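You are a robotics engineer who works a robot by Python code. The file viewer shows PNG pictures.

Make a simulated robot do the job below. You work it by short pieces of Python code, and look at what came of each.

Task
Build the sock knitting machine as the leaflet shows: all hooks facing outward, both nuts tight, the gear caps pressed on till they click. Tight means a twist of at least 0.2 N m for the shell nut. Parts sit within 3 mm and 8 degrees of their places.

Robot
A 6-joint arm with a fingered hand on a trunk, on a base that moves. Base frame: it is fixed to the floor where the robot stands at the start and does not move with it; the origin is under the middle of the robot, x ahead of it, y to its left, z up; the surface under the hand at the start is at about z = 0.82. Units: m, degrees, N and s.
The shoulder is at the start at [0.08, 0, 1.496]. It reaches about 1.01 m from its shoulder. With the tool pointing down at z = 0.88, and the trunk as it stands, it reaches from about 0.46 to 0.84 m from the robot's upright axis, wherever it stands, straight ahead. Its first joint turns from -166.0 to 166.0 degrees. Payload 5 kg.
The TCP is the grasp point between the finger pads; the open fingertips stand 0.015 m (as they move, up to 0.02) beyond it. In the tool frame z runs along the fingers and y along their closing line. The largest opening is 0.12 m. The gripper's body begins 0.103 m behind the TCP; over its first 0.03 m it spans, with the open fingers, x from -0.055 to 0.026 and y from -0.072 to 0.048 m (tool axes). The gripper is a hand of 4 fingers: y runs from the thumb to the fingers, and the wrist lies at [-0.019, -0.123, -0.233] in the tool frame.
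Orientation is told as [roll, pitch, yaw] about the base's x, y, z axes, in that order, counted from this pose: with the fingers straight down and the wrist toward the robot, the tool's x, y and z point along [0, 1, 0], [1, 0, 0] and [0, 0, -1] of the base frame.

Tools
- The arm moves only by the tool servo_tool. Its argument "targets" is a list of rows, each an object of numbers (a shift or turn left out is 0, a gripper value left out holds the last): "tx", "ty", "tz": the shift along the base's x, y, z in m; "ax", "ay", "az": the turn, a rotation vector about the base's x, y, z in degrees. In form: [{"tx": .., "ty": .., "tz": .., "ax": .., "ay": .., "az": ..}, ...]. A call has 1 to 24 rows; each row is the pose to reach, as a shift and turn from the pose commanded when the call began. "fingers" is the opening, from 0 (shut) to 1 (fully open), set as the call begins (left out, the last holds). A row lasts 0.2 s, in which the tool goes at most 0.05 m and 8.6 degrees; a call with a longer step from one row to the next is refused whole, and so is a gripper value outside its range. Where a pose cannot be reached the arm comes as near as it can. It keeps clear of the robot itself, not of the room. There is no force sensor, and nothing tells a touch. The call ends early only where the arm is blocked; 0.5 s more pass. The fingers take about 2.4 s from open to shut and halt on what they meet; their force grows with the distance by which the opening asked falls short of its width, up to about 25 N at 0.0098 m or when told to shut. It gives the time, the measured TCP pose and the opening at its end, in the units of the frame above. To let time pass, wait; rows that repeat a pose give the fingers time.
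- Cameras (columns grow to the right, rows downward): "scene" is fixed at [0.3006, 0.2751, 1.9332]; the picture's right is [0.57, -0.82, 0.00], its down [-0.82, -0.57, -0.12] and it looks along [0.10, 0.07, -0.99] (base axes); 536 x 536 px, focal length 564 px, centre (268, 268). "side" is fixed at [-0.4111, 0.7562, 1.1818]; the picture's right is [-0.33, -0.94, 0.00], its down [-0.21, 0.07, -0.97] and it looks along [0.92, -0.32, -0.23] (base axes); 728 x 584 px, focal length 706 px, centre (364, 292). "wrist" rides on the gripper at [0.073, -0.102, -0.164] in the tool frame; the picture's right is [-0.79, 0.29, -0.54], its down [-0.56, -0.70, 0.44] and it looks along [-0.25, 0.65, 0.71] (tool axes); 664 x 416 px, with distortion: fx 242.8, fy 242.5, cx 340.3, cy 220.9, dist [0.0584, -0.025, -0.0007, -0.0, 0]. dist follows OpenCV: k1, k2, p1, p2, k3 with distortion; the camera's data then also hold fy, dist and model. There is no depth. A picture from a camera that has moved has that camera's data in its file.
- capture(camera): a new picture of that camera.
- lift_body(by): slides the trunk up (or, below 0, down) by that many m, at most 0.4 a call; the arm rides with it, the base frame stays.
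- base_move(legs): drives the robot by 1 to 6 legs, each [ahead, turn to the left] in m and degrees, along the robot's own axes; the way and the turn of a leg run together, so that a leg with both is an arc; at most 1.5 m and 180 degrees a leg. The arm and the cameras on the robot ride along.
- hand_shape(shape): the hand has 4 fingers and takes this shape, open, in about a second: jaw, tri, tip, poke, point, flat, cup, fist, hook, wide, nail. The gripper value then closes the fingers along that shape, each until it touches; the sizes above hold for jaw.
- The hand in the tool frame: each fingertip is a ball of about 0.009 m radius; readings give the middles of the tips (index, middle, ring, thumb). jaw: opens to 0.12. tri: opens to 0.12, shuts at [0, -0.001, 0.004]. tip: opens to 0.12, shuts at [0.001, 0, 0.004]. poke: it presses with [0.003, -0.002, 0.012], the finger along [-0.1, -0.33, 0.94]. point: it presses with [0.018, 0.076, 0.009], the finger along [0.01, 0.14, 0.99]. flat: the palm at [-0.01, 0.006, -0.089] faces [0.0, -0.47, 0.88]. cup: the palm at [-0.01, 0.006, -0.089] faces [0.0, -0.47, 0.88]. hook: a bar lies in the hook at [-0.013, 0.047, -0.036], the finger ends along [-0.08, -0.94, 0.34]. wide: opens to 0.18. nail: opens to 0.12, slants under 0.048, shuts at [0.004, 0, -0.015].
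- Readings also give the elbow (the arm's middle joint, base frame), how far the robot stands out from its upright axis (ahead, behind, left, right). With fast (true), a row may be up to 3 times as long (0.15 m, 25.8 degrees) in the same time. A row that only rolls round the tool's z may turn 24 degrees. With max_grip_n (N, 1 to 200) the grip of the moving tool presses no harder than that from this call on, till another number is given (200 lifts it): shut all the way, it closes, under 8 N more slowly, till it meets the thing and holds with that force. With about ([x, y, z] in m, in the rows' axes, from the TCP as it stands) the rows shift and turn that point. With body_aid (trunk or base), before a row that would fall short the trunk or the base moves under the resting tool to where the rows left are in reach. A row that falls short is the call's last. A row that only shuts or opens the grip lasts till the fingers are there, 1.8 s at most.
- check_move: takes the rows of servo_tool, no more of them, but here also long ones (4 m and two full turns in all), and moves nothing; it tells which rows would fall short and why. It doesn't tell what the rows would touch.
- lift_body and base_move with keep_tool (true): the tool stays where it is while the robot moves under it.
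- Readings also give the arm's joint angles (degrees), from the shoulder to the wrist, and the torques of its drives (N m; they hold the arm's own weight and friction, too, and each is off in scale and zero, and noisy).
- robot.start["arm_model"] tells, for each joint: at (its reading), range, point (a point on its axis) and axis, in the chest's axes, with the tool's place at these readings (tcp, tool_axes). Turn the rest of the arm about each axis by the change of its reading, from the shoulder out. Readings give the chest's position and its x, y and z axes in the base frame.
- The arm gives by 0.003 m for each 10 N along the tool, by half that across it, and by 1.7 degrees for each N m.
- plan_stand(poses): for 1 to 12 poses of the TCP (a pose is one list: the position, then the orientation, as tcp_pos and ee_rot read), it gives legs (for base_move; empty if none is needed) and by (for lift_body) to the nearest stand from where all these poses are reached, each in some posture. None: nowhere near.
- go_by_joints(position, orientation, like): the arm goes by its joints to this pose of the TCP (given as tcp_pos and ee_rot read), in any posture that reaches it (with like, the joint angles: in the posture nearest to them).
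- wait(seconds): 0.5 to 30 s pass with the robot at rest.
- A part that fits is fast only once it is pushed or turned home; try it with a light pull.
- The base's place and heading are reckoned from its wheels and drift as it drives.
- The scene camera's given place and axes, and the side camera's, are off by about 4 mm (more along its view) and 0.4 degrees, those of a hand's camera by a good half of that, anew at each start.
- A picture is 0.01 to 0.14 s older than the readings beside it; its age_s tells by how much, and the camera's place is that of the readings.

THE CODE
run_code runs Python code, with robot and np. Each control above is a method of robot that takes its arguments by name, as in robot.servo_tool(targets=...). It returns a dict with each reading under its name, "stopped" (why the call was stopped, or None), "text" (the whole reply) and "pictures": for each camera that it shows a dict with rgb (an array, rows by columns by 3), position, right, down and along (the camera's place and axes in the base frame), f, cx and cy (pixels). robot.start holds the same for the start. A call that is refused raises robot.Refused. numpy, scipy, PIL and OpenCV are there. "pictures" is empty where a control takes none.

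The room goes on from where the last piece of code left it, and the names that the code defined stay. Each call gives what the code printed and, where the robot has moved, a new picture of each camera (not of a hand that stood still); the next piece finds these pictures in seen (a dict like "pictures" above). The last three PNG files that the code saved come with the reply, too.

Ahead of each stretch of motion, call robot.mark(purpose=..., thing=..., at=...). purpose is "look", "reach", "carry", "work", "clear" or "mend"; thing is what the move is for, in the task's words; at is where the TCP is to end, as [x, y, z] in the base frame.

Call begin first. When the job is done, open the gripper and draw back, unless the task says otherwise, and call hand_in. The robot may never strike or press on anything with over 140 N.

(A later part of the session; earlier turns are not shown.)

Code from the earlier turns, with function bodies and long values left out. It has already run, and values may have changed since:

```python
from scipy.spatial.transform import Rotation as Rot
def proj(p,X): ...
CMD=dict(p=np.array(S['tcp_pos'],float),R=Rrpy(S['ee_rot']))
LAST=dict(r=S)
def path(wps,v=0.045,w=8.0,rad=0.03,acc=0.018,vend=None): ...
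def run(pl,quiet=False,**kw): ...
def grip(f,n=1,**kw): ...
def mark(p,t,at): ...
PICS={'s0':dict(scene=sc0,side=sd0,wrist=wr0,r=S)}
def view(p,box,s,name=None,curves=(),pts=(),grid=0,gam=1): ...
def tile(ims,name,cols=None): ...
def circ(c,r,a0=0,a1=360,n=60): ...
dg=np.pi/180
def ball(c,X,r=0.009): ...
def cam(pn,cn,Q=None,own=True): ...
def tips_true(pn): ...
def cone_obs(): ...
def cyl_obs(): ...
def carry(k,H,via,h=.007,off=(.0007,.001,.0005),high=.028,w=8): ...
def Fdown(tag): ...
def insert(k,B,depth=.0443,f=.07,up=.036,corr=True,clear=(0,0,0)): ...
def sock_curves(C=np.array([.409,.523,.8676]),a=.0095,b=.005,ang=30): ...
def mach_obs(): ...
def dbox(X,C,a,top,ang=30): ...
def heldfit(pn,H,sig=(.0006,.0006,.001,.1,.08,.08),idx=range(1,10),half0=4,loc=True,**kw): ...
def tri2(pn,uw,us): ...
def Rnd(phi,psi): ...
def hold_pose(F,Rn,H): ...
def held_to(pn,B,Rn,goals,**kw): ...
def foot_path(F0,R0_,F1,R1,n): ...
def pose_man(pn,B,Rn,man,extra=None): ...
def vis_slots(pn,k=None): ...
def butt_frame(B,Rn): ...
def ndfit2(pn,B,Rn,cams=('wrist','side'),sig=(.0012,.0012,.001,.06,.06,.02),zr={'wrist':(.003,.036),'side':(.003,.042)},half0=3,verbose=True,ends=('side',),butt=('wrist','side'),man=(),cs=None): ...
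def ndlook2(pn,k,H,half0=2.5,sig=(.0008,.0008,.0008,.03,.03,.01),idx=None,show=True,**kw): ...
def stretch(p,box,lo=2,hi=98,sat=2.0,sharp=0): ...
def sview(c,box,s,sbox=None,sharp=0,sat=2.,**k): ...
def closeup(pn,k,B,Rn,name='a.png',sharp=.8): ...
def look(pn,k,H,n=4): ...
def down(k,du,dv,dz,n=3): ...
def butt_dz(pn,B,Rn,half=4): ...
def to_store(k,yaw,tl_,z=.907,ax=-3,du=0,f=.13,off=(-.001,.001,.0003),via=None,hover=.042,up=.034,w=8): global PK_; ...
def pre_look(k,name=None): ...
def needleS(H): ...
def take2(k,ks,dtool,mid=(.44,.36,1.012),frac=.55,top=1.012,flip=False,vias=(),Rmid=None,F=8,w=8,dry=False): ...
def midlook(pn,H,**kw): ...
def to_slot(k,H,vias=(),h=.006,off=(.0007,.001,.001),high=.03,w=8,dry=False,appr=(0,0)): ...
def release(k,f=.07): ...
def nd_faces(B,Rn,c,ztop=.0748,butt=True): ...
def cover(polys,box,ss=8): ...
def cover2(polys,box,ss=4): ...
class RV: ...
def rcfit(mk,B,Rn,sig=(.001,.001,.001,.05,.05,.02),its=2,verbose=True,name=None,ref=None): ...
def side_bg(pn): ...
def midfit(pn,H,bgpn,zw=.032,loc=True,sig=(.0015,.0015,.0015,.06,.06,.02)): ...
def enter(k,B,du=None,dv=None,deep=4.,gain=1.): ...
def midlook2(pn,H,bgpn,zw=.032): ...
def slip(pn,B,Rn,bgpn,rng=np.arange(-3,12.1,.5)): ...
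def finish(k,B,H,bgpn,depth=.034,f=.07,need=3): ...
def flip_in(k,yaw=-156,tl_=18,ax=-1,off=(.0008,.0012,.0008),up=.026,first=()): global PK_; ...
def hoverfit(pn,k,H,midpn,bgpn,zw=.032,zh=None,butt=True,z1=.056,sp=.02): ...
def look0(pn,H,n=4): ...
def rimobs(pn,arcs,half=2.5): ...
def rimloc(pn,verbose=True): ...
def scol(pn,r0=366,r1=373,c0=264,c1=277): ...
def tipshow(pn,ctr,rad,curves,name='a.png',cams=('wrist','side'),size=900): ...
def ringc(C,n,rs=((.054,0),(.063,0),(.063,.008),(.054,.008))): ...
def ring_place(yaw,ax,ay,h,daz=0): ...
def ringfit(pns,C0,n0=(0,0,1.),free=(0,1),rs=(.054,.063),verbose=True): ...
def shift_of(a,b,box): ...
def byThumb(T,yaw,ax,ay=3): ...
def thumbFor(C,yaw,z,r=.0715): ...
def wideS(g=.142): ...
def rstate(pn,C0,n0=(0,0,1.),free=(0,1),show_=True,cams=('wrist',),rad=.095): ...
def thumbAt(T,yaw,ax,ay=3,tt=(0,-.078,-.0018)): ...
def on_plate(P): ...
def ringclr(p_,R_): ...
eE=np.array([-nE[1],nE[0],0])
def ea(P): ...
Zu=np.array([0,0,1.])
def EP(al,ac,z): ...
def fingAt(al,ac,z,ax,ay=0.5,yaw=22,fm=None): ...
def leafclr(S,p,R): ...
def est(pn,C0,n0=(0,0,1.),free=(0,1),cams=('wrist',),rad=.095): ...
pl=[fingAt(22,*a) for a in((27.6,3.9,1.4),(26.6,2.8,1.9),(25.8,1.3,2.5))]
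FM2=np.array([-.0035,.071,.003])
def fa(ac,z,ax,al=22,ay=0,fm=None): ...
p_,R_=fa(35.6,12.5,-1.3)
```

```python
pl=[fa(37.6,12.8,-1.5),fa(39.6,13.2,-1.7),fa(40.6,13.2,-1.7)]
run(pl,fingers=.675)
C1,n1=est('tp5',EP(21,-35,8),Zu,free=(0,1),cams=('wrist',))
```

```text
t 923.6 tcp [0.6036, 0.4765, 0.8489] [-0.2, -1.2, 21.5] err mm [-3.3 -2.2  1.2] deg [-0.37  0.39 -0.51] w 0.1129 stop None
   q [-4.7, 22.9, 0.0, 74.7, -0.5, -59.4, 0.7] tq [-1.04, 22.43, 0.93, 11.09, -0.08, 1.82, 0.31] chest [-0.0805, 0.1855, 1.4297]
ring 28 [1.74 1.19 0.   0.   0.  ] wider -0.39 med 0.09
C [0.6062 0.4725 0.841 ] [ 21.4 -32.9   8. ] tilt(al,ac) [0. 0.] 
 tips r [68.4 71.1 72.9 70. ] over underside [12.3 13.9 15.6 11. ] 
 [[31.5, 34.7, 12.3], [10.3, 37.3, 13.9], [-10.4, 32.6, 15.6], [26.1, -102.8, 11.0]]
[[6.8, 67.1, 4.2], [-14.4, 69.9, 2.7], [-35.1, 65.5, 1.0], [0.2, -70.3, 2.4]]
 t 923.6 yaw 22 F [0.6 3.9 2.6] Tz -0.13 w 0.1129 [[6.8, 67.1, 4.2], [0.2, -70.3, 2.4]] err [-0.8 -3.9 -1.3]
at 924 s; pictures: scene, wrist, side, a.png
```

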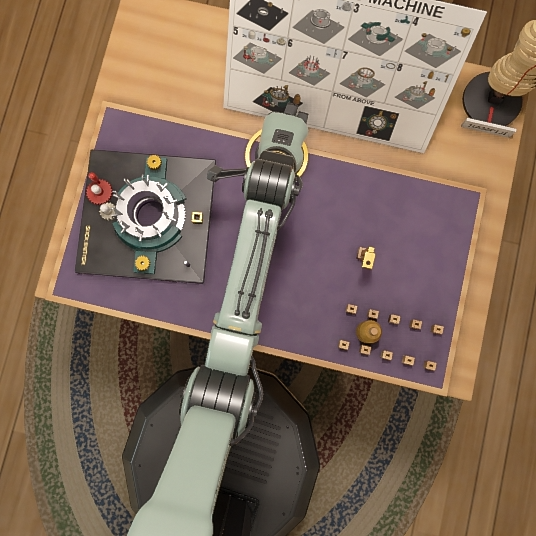

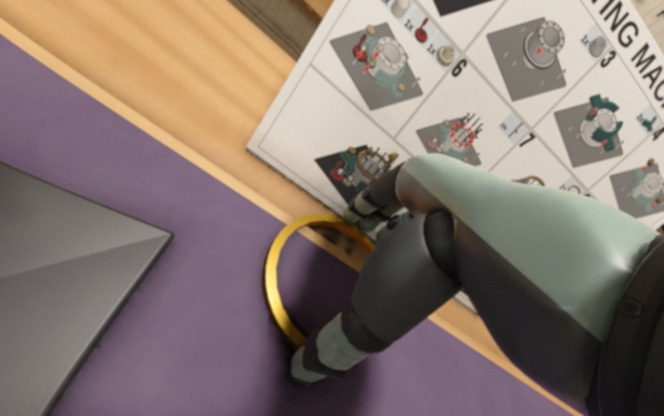

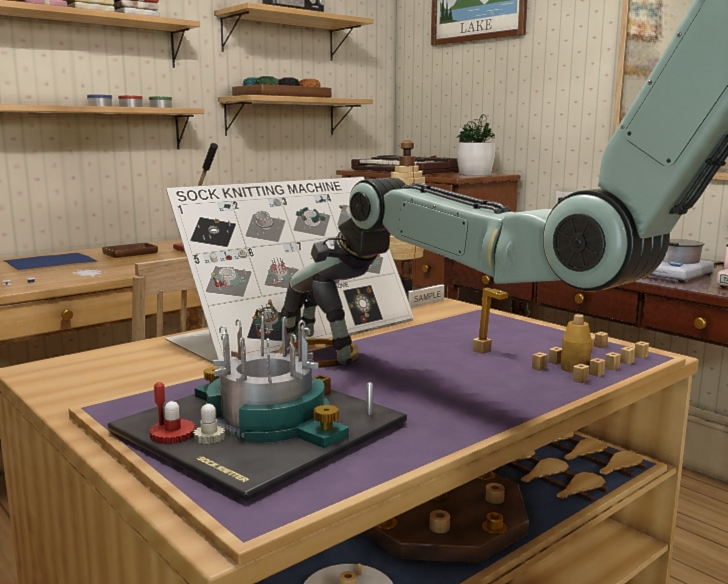

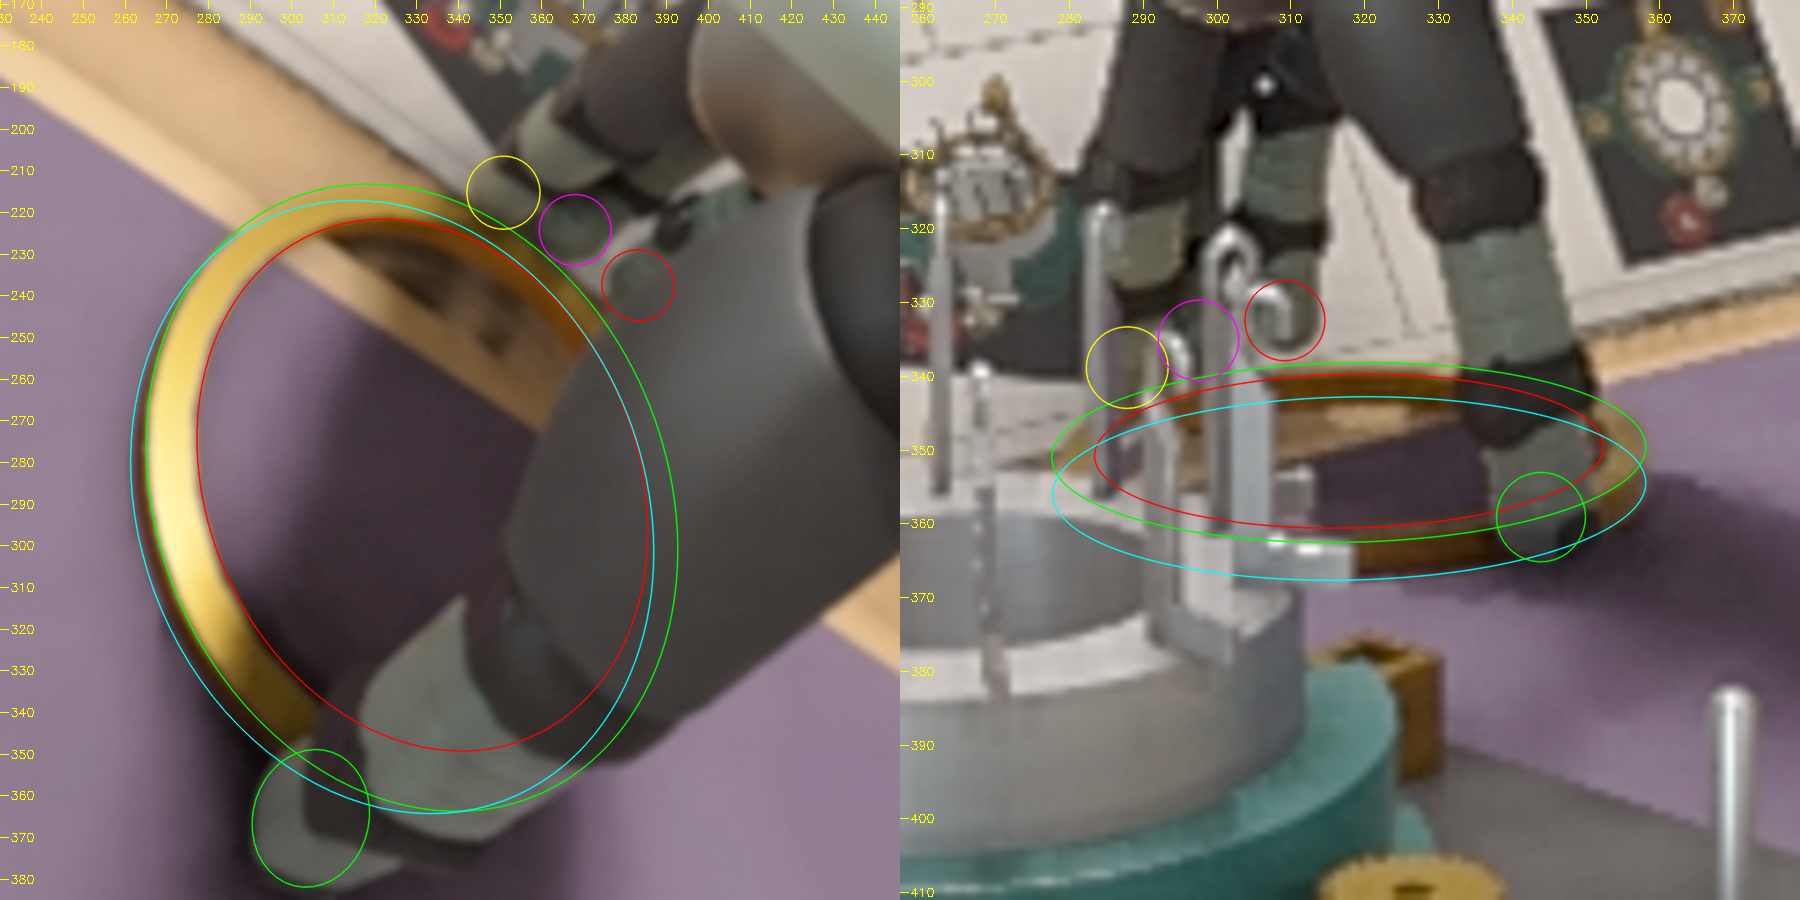

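```python
ims=[]
for k in ('rg_g','re_g','sw0','sw1','tp1','tp3','tp4','tp5'):
    c=cam(k,'side');T=tips_true(k)[3];B=np.array([T[0],T[1],.833]);u=proj(c,B)
    ims.append(view(c,(int(u[0])-14,int(u[1])-22,int(u[0])+14,int(u[1])+8),16,gam=.6,curves=[circ(B,.004),ball(c,T)]))
    print(k,np.round(u,1),np.round(PICS[k]['r']['tcp_pos'][2]-PICS[k]['cmd'][0][2],4),PICS[k]['r']['chest_position'] if 'chest_position' in PICS[k]['r'] else '')
tile(ims[:4],'a.png'); tile(ims[4:],'b.png'); print(LAST['r']['text'])
```

```text
rg_g [332.8 372. ] 0.0022 
re_g [369.4 366.1] -0.0011 
sw0 [368.8 365.7] 0.0001 
sw1 [341.4 368.9] 0.0004 
tp1 [350.3 368.5] -0.002 
tp3 [352.1 369. ] -0.0016 
tp4 [348.6 367.5] -0.0011 
tp5 [343.9 366.1] 0.0012 
time_s: 923.6
tcp_pos: [0.6036, 0.4765, 0.8489]
ee_rot: [-0.2, -1.2, 21.5]
grip_width: 0.1129
shape: wide
fingertips: [[0.0068, 0.0671, 0.0042], [-0.0144, 0.0699, 0.0027], [-0.0351, 0.0655, 0.001], [0.0002, -0.0703, 0.0024]]
joint angles: [-4.7, 22.9, 0.0, 74.7, -0.5, -59.4, 0.7]
joint torques: [-1.04, 22.43, 0.93, 11.09, -0.08, 1.82, 0.31]
elbow: [0.1763, 0.2834, 1.0711]
joints allow a turn about the tool's z of: [90.0, -70.0]
trunk travel left (down, up): [-0.71, 0.13]
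robot x, y, heading: [-0.0808, 0.1861, 17.5]
stands out: [0.834, 0.296, 0.338, 0.338]
chest position: [-0.0805, 0.1855, 1.4297]
chest axes: [[0.9542, 0.2991, 0.0006], [-0.2991, 0.9542, 0.0], [-0.0005, -0.0002, 1.0]]
at 924 s; pictures: a.png, b.png
```

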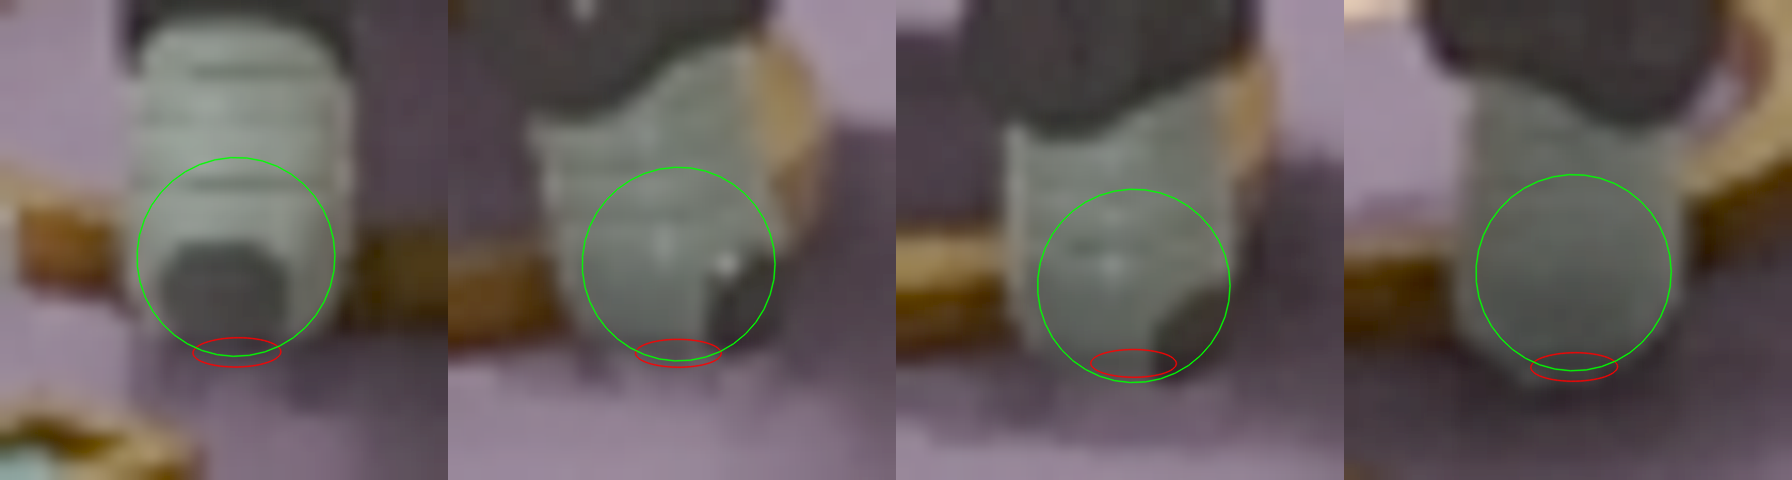

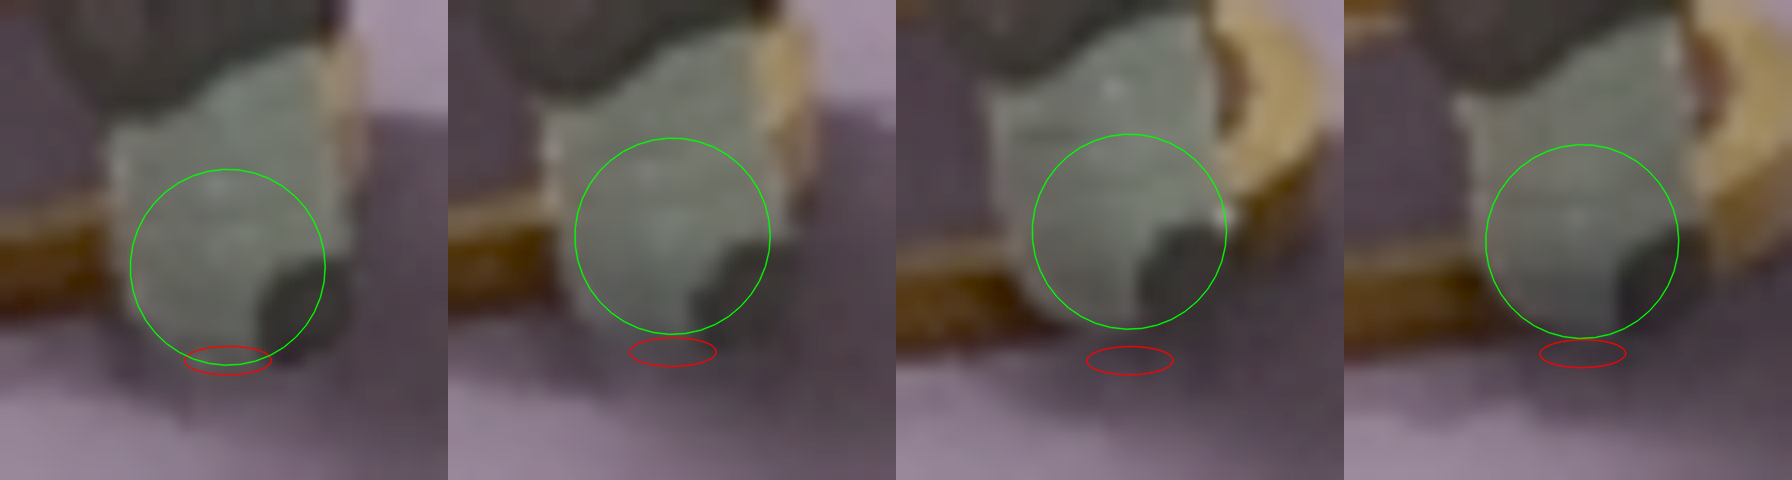

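```python
pl=[fa(*a) for a in((40,13,-1.6),(39,12.7,-1.5),(37,12.5,-1.3),(35,12.3,-1.3),(34.6,11.3,-.9),(34.3,10.1,-.45),(34.1,9.1,-.05))]
run(pl,fingers=.69)
C1,n1=est('tp6',EP(21,-33.5,11),Rot.from_rotvec(eE*5*dg).apply(Zu),free=(0,1),cams=('wrist',))
tile([view(cam(k,'side'),(300,325,366,377),14,grid=10,gam=.7) for k in('tp5','tp6')],'b.png')
```

```text
t 925.5 tcp [0.6011, 0.4745, 0.8447] [0.0, -0.2, 21.7] err mm [ 0.1 -1.7 -0.9] deg [ 0.06 -0.14 -0.3 ] w 0.1224 stop None
   q [-4.7, 22.8, 0.0, 74.9, -0.3, -60.6, 0.5] tq [-0.54, 19.25, 1.28, 10.13, -0.03, 0.52, 0.13] chest [-0.0783, 0.187, 1.4314]
ring 12 [1.87 0.39 0.   0.   0.  ] wider -0.58 med 0.17
C [0.6077 0.4723 0.844 ] [ 20.7 -31.6  11. ] tilt(al,ac) [-0.  5.] 
 tips r [67.1 67.3 72.7 77.3] over underside [11.3 10.8 14.4 -0.6] 
 [[31.8, 34.6, 8.5], [9.5, 34.7, 8.0], [-12.3, 33.4, 11.8], [25.0, -109.2, 9.1]]
[[8.0, 72.0, 3.1], [-14.3, 72.3, 3.6], [-36.1, 71.2, -0.2], [0.0, -71.8, 2.1]]
 t 925.5 yaw 22 F [-0.1 -2.1  1.6] Tz -0.02 w 0.1224 [[8.0, 72.0, 3.1], [0.0, -71.8, 2.1]] err [-1.7 -0.5  0.9]
at 925 s; pictures: scene, wrist, side, a.png, b.png
```

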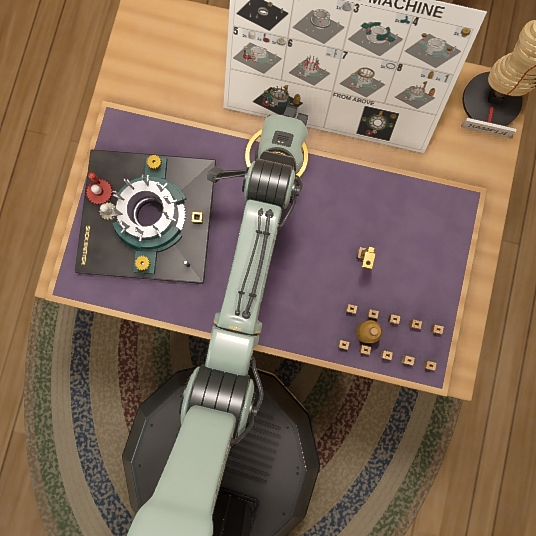

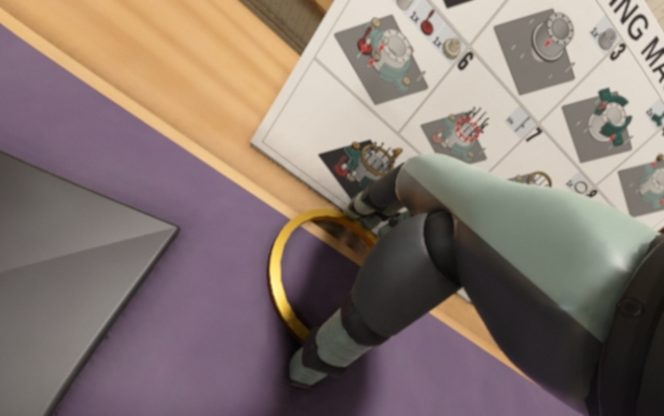

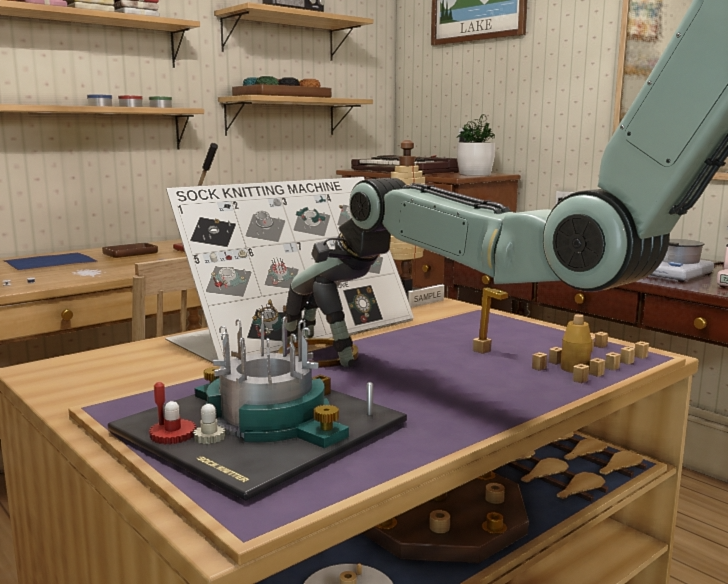

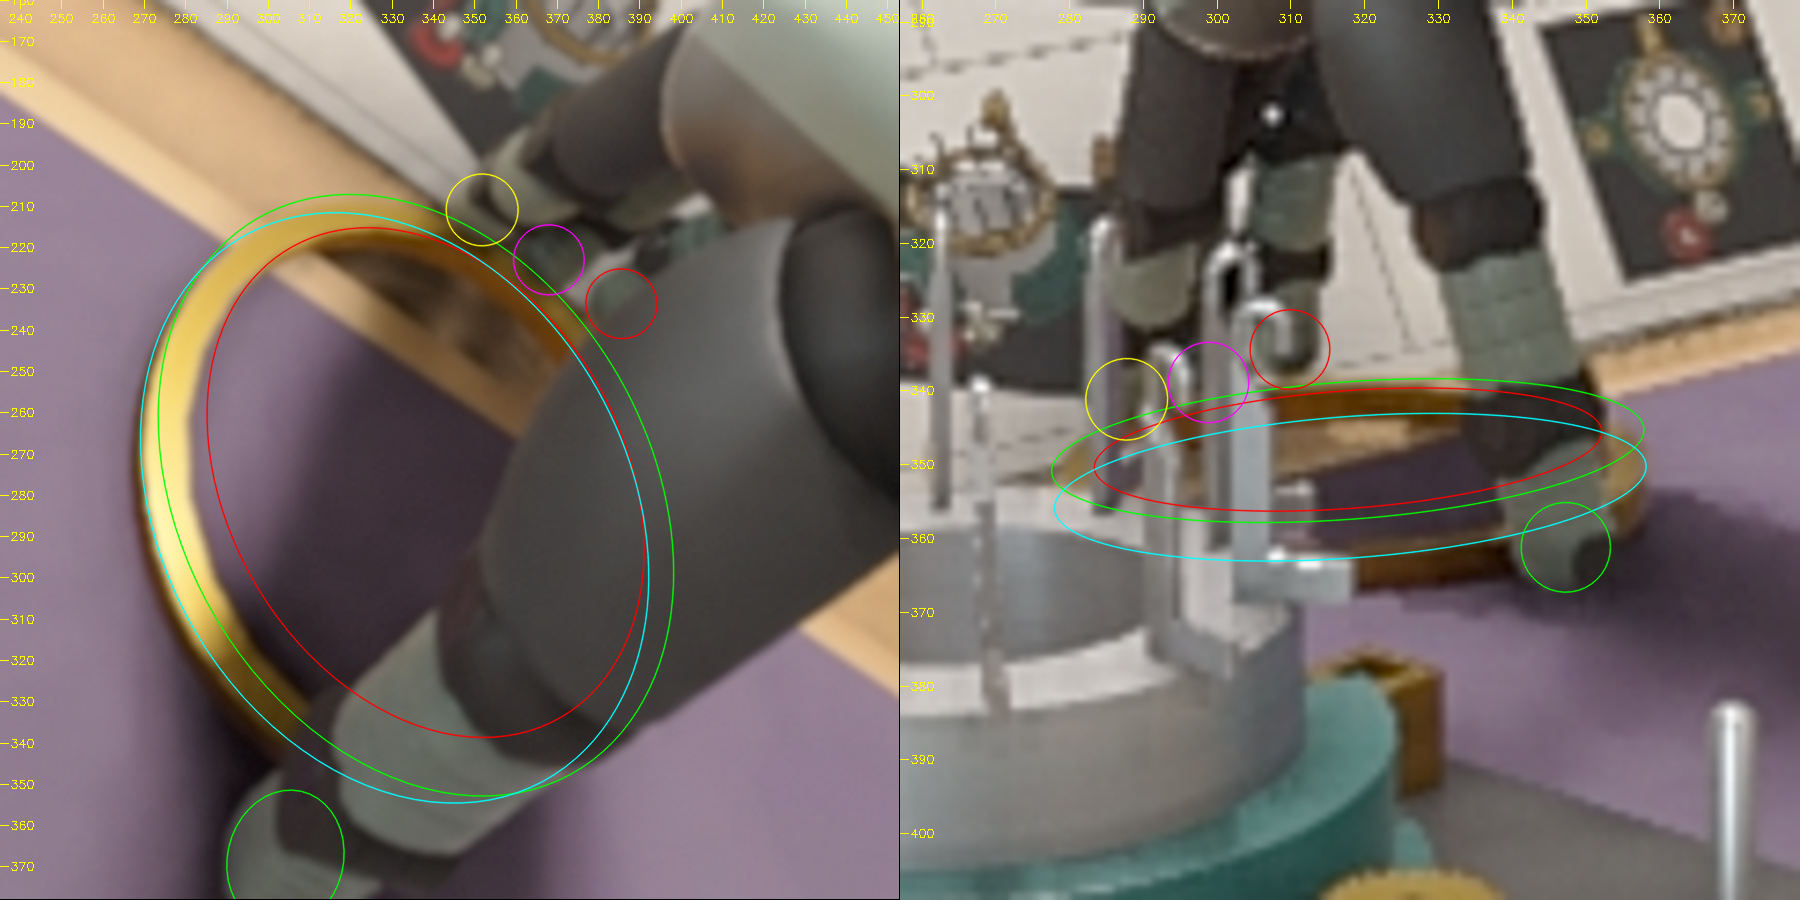

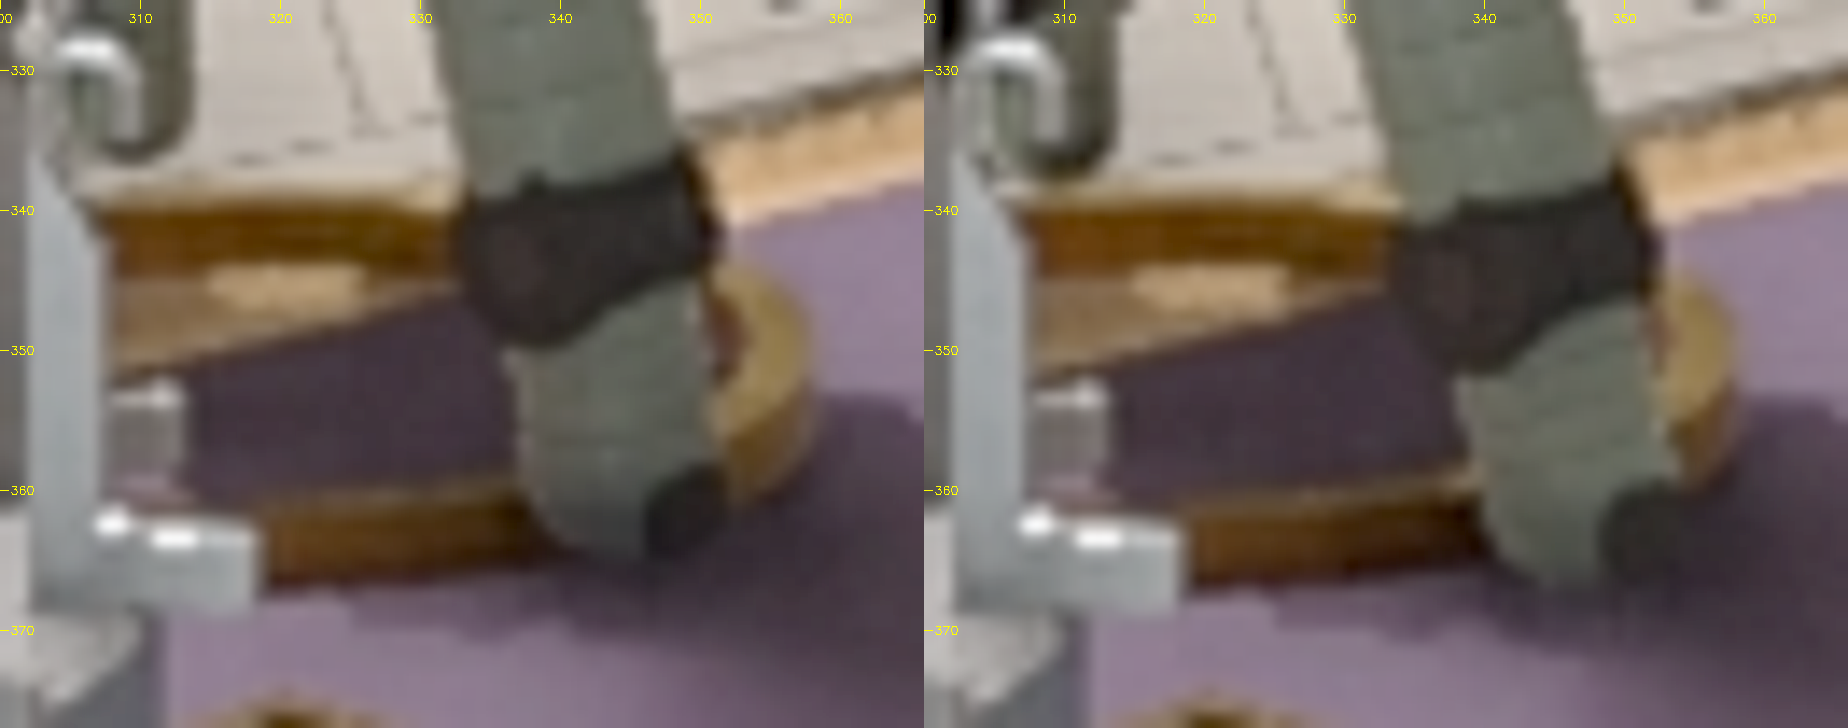

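```python
pl=[fa(*a) for a in((33.4,8.3,.5),(32.9,7.2,1.0),(32.5,6.1,1.45))]
run(pl)
C1,n1=est('tp7',EP(21,-34,8),Zu,free=(0,1),cams=('wrist',))
tile([view(cam(k,'side'),(300,325,366,377),14,grid=10,gam=.7) for k in('tp6','tp7')],'b.png')
```

```text
t 926.6 tcp [0.5977, 0.4752, 0.8429] [-0.1, 1.5, 21.8] err mm [-1.9 -0.5 -1.6] deg [-0.11  0.01 -0.2 ] w 0.1234 stop None
   q [-4.8, 23.6, 0.0, 74.0, -0.4, -62.2, 0.6] tq [-0.06, 21.1, 1.44, 10.59, -0.01, 0.87, 0.09] chest [-0.0785, 0.187, 1.4314]
ring 15 [-2.32 -0.78  0.    0.    0.  ] wider -0.31 med 0.1
C [0.603  0.4709 0.841 ] [ 21.1 -36.4   8. ] tilt(al,ac) [0. 0.] 
 tips r [68.2 67.7 74.6 74.9] over underside [ 6.   4.8  8.6 10.5] 
 [[33.6, 30.6, 6.0], [11.8, 30.6, 4.8], [-10.4, 31.2, 8.6], [26.6, -111.1, 10.5]]
[[7.9, 70.4, 2.4], [-13.9, 70.6, 3.6], [-36.1, 71.2, -0.2], [0.2, -71.3, 1.8]]
 t 926.6 yaw 22 F [-0.6 -0.7  0.7] Tz 0.07 w 0.1234 [[7.9, 70.4, 2.4], [0.2, -71.3, 1.8]] err [ 0.2 -1.9  1.6]
at 927 s; pictures: scene, wrist, side, a.png, b.png
```

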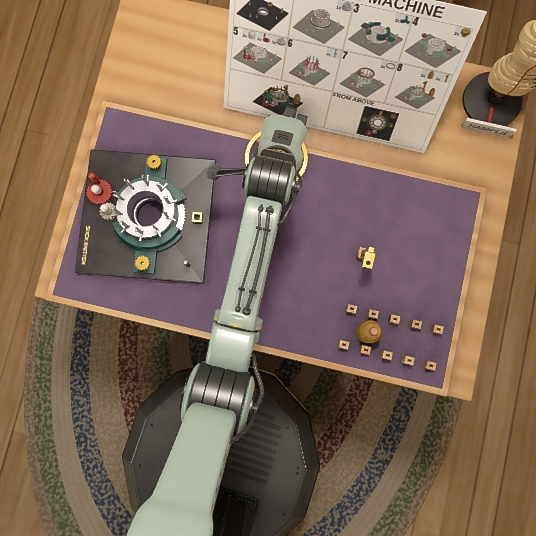

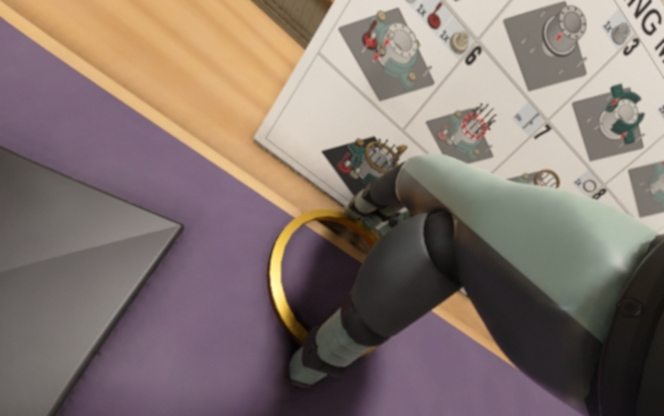

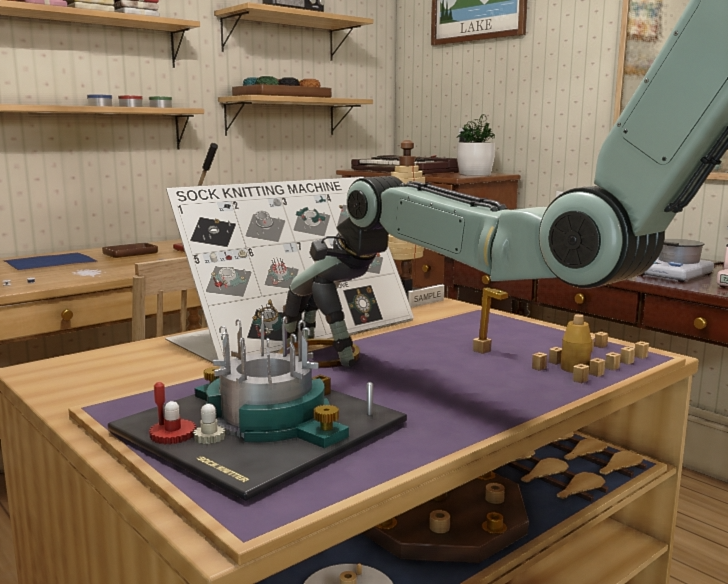

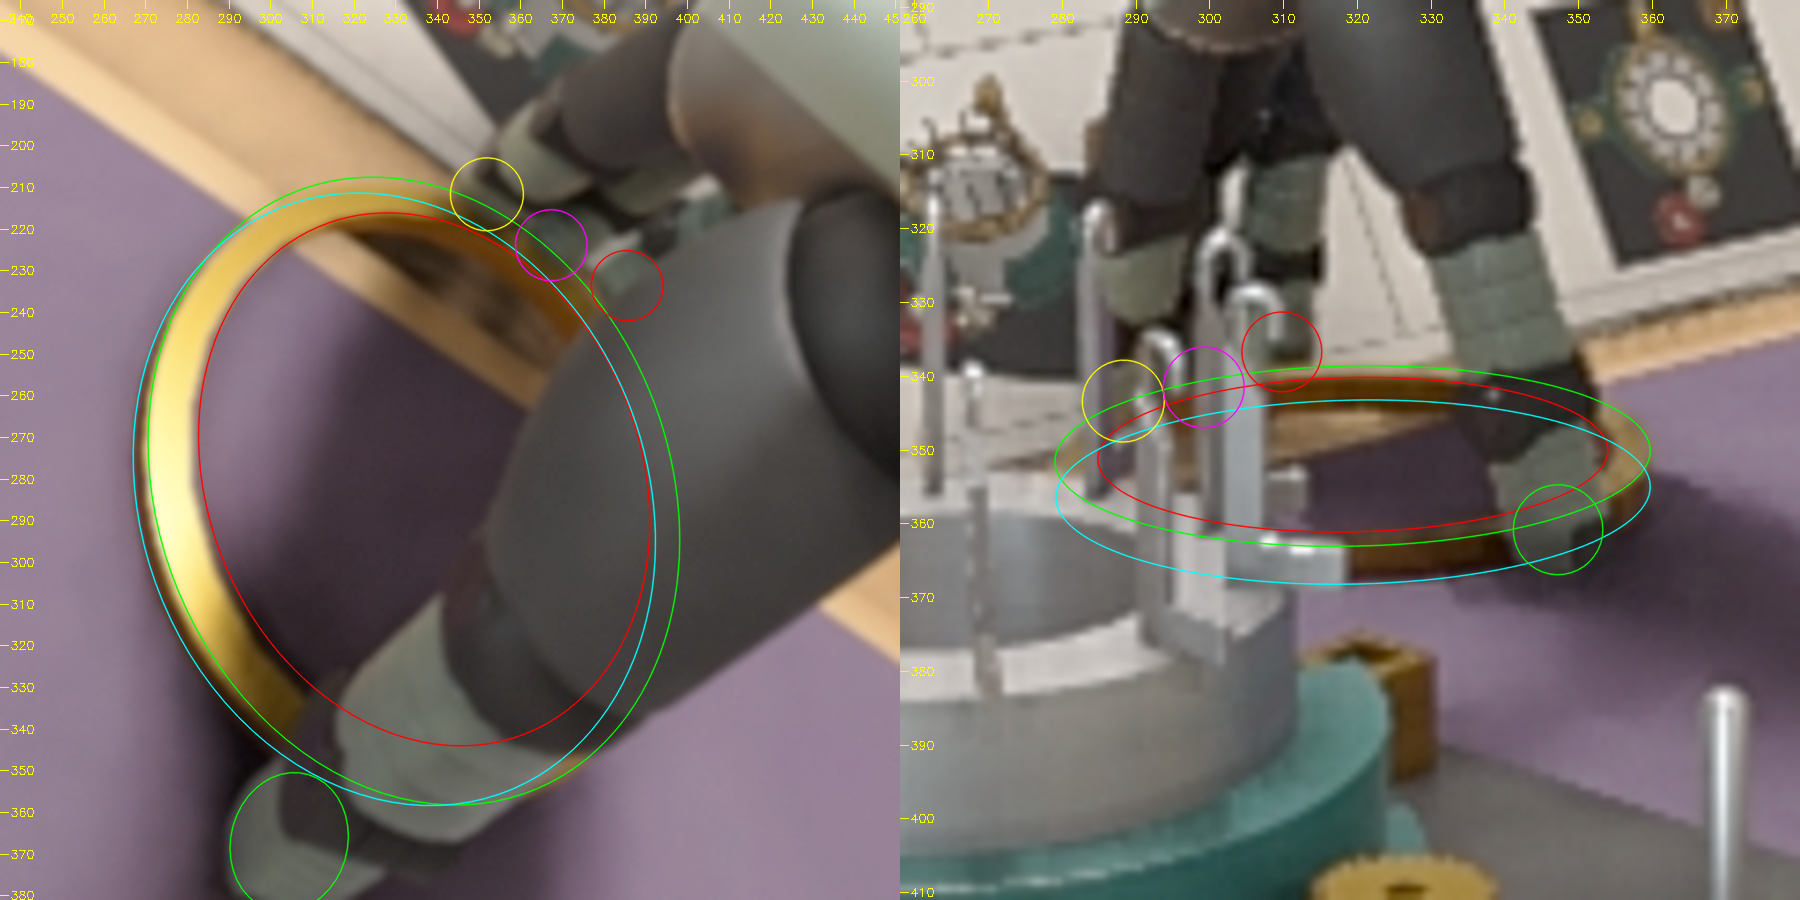

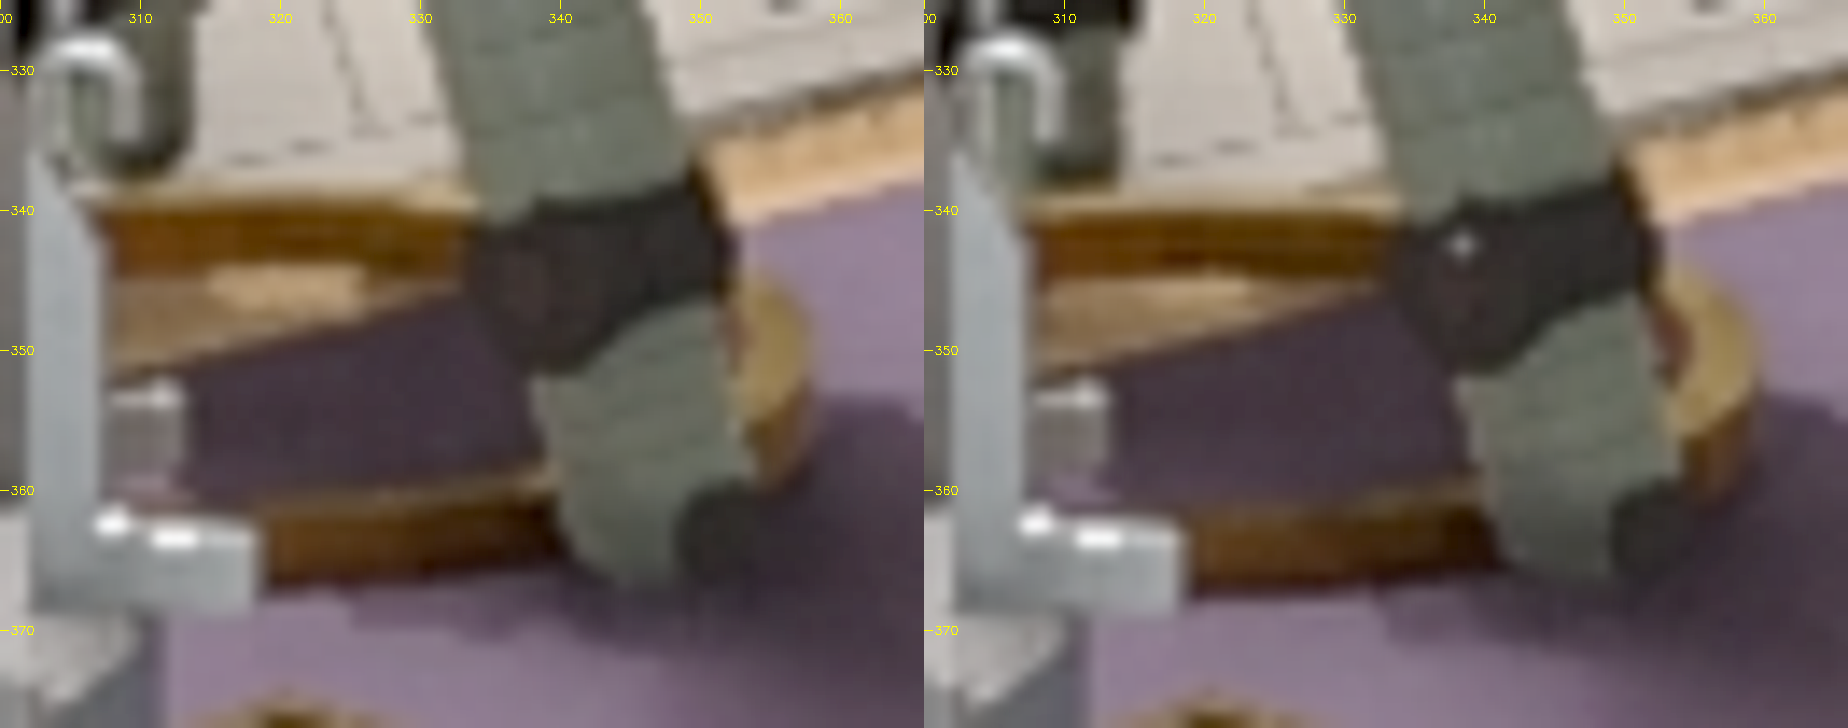

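```python
print(LAST['r']['time_s'],CMD['p'],list(PICS)[-3:])
def fb(ac,z,zt=12.,**k): return fa(ac,z,np.degrees(np.arcsin((zt-2.3-z)/142)),**k)
pl=[fb(*a) for a in((33.2,10),(33.2,14),(32,16),(30.5,15),(29.6,13.4),(29.3,11.7),(29.0,10.2))]
mark('mend','brass ring',pl[-1][0])
run(pl)
C1,n1=est('tp8',EP(21,-36.4,8),Zu,free=(0,1),cams=('wrist',))
tile([view(cam(k,'side'),(300,325,366,377),14,grid=10,gam=.7) for k in('tp7','tp8')],'b.png')
```

```text
926.6 [0.5996 0.4757 0.8445] ['tp5', 'tp6', 'tp7']
t 928.5 tcp [0.5961, 0.4723, 0.8469] [-0.1, -0.5, 21.6] err mm [-0.1 -2.   0.4] deg [ 0.02 -0.31 -0.4 ] w 0.1235 stop None
   q [-4.6, 21.9, 0.0, 76.4, -0.3, -60.8, 0.3] tq [-0.37, 19.28, 0.83, 9.96, 0.07, 0.67, 0.19] chest [-0.0782, 0.1869, 1.4314]
ring 23 [-0.68 -1.32  0.    0.    0.  ] wider -0.45 med 0.06
C [0.6025 0.4695 0.841 ] [ 20.  -37.5   8. ] tilt(al,ac) [0. 0.] 
 tips r [68.3 68.8 74.1 76.3] over underside [11.9 11.5 14.3 10.8] 
 [[31.2, 29.9, 11.9], [8.7, 30.3, 11.5], [-12.9, 28.9, 14.3], [23.7, -113.7, 10.8]]
[[8.0, 72.0, 2.1], [-14.5, 72.5, 2.6], [-36.1, 71.2, -0.2], [-0.1, -71.6, 1.9]]
 t 928.5 yaw 22 F [ 0.  -1.1  2.2] Tz -0.08 w 0.1235 [[8.0, 72.0, 2.1], [-0.1, -71.6, 1.9]] err [-1.8 -0.9 -0.4]
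at 928 s; pictures: scene, wrist, side, a.png, b.png
```

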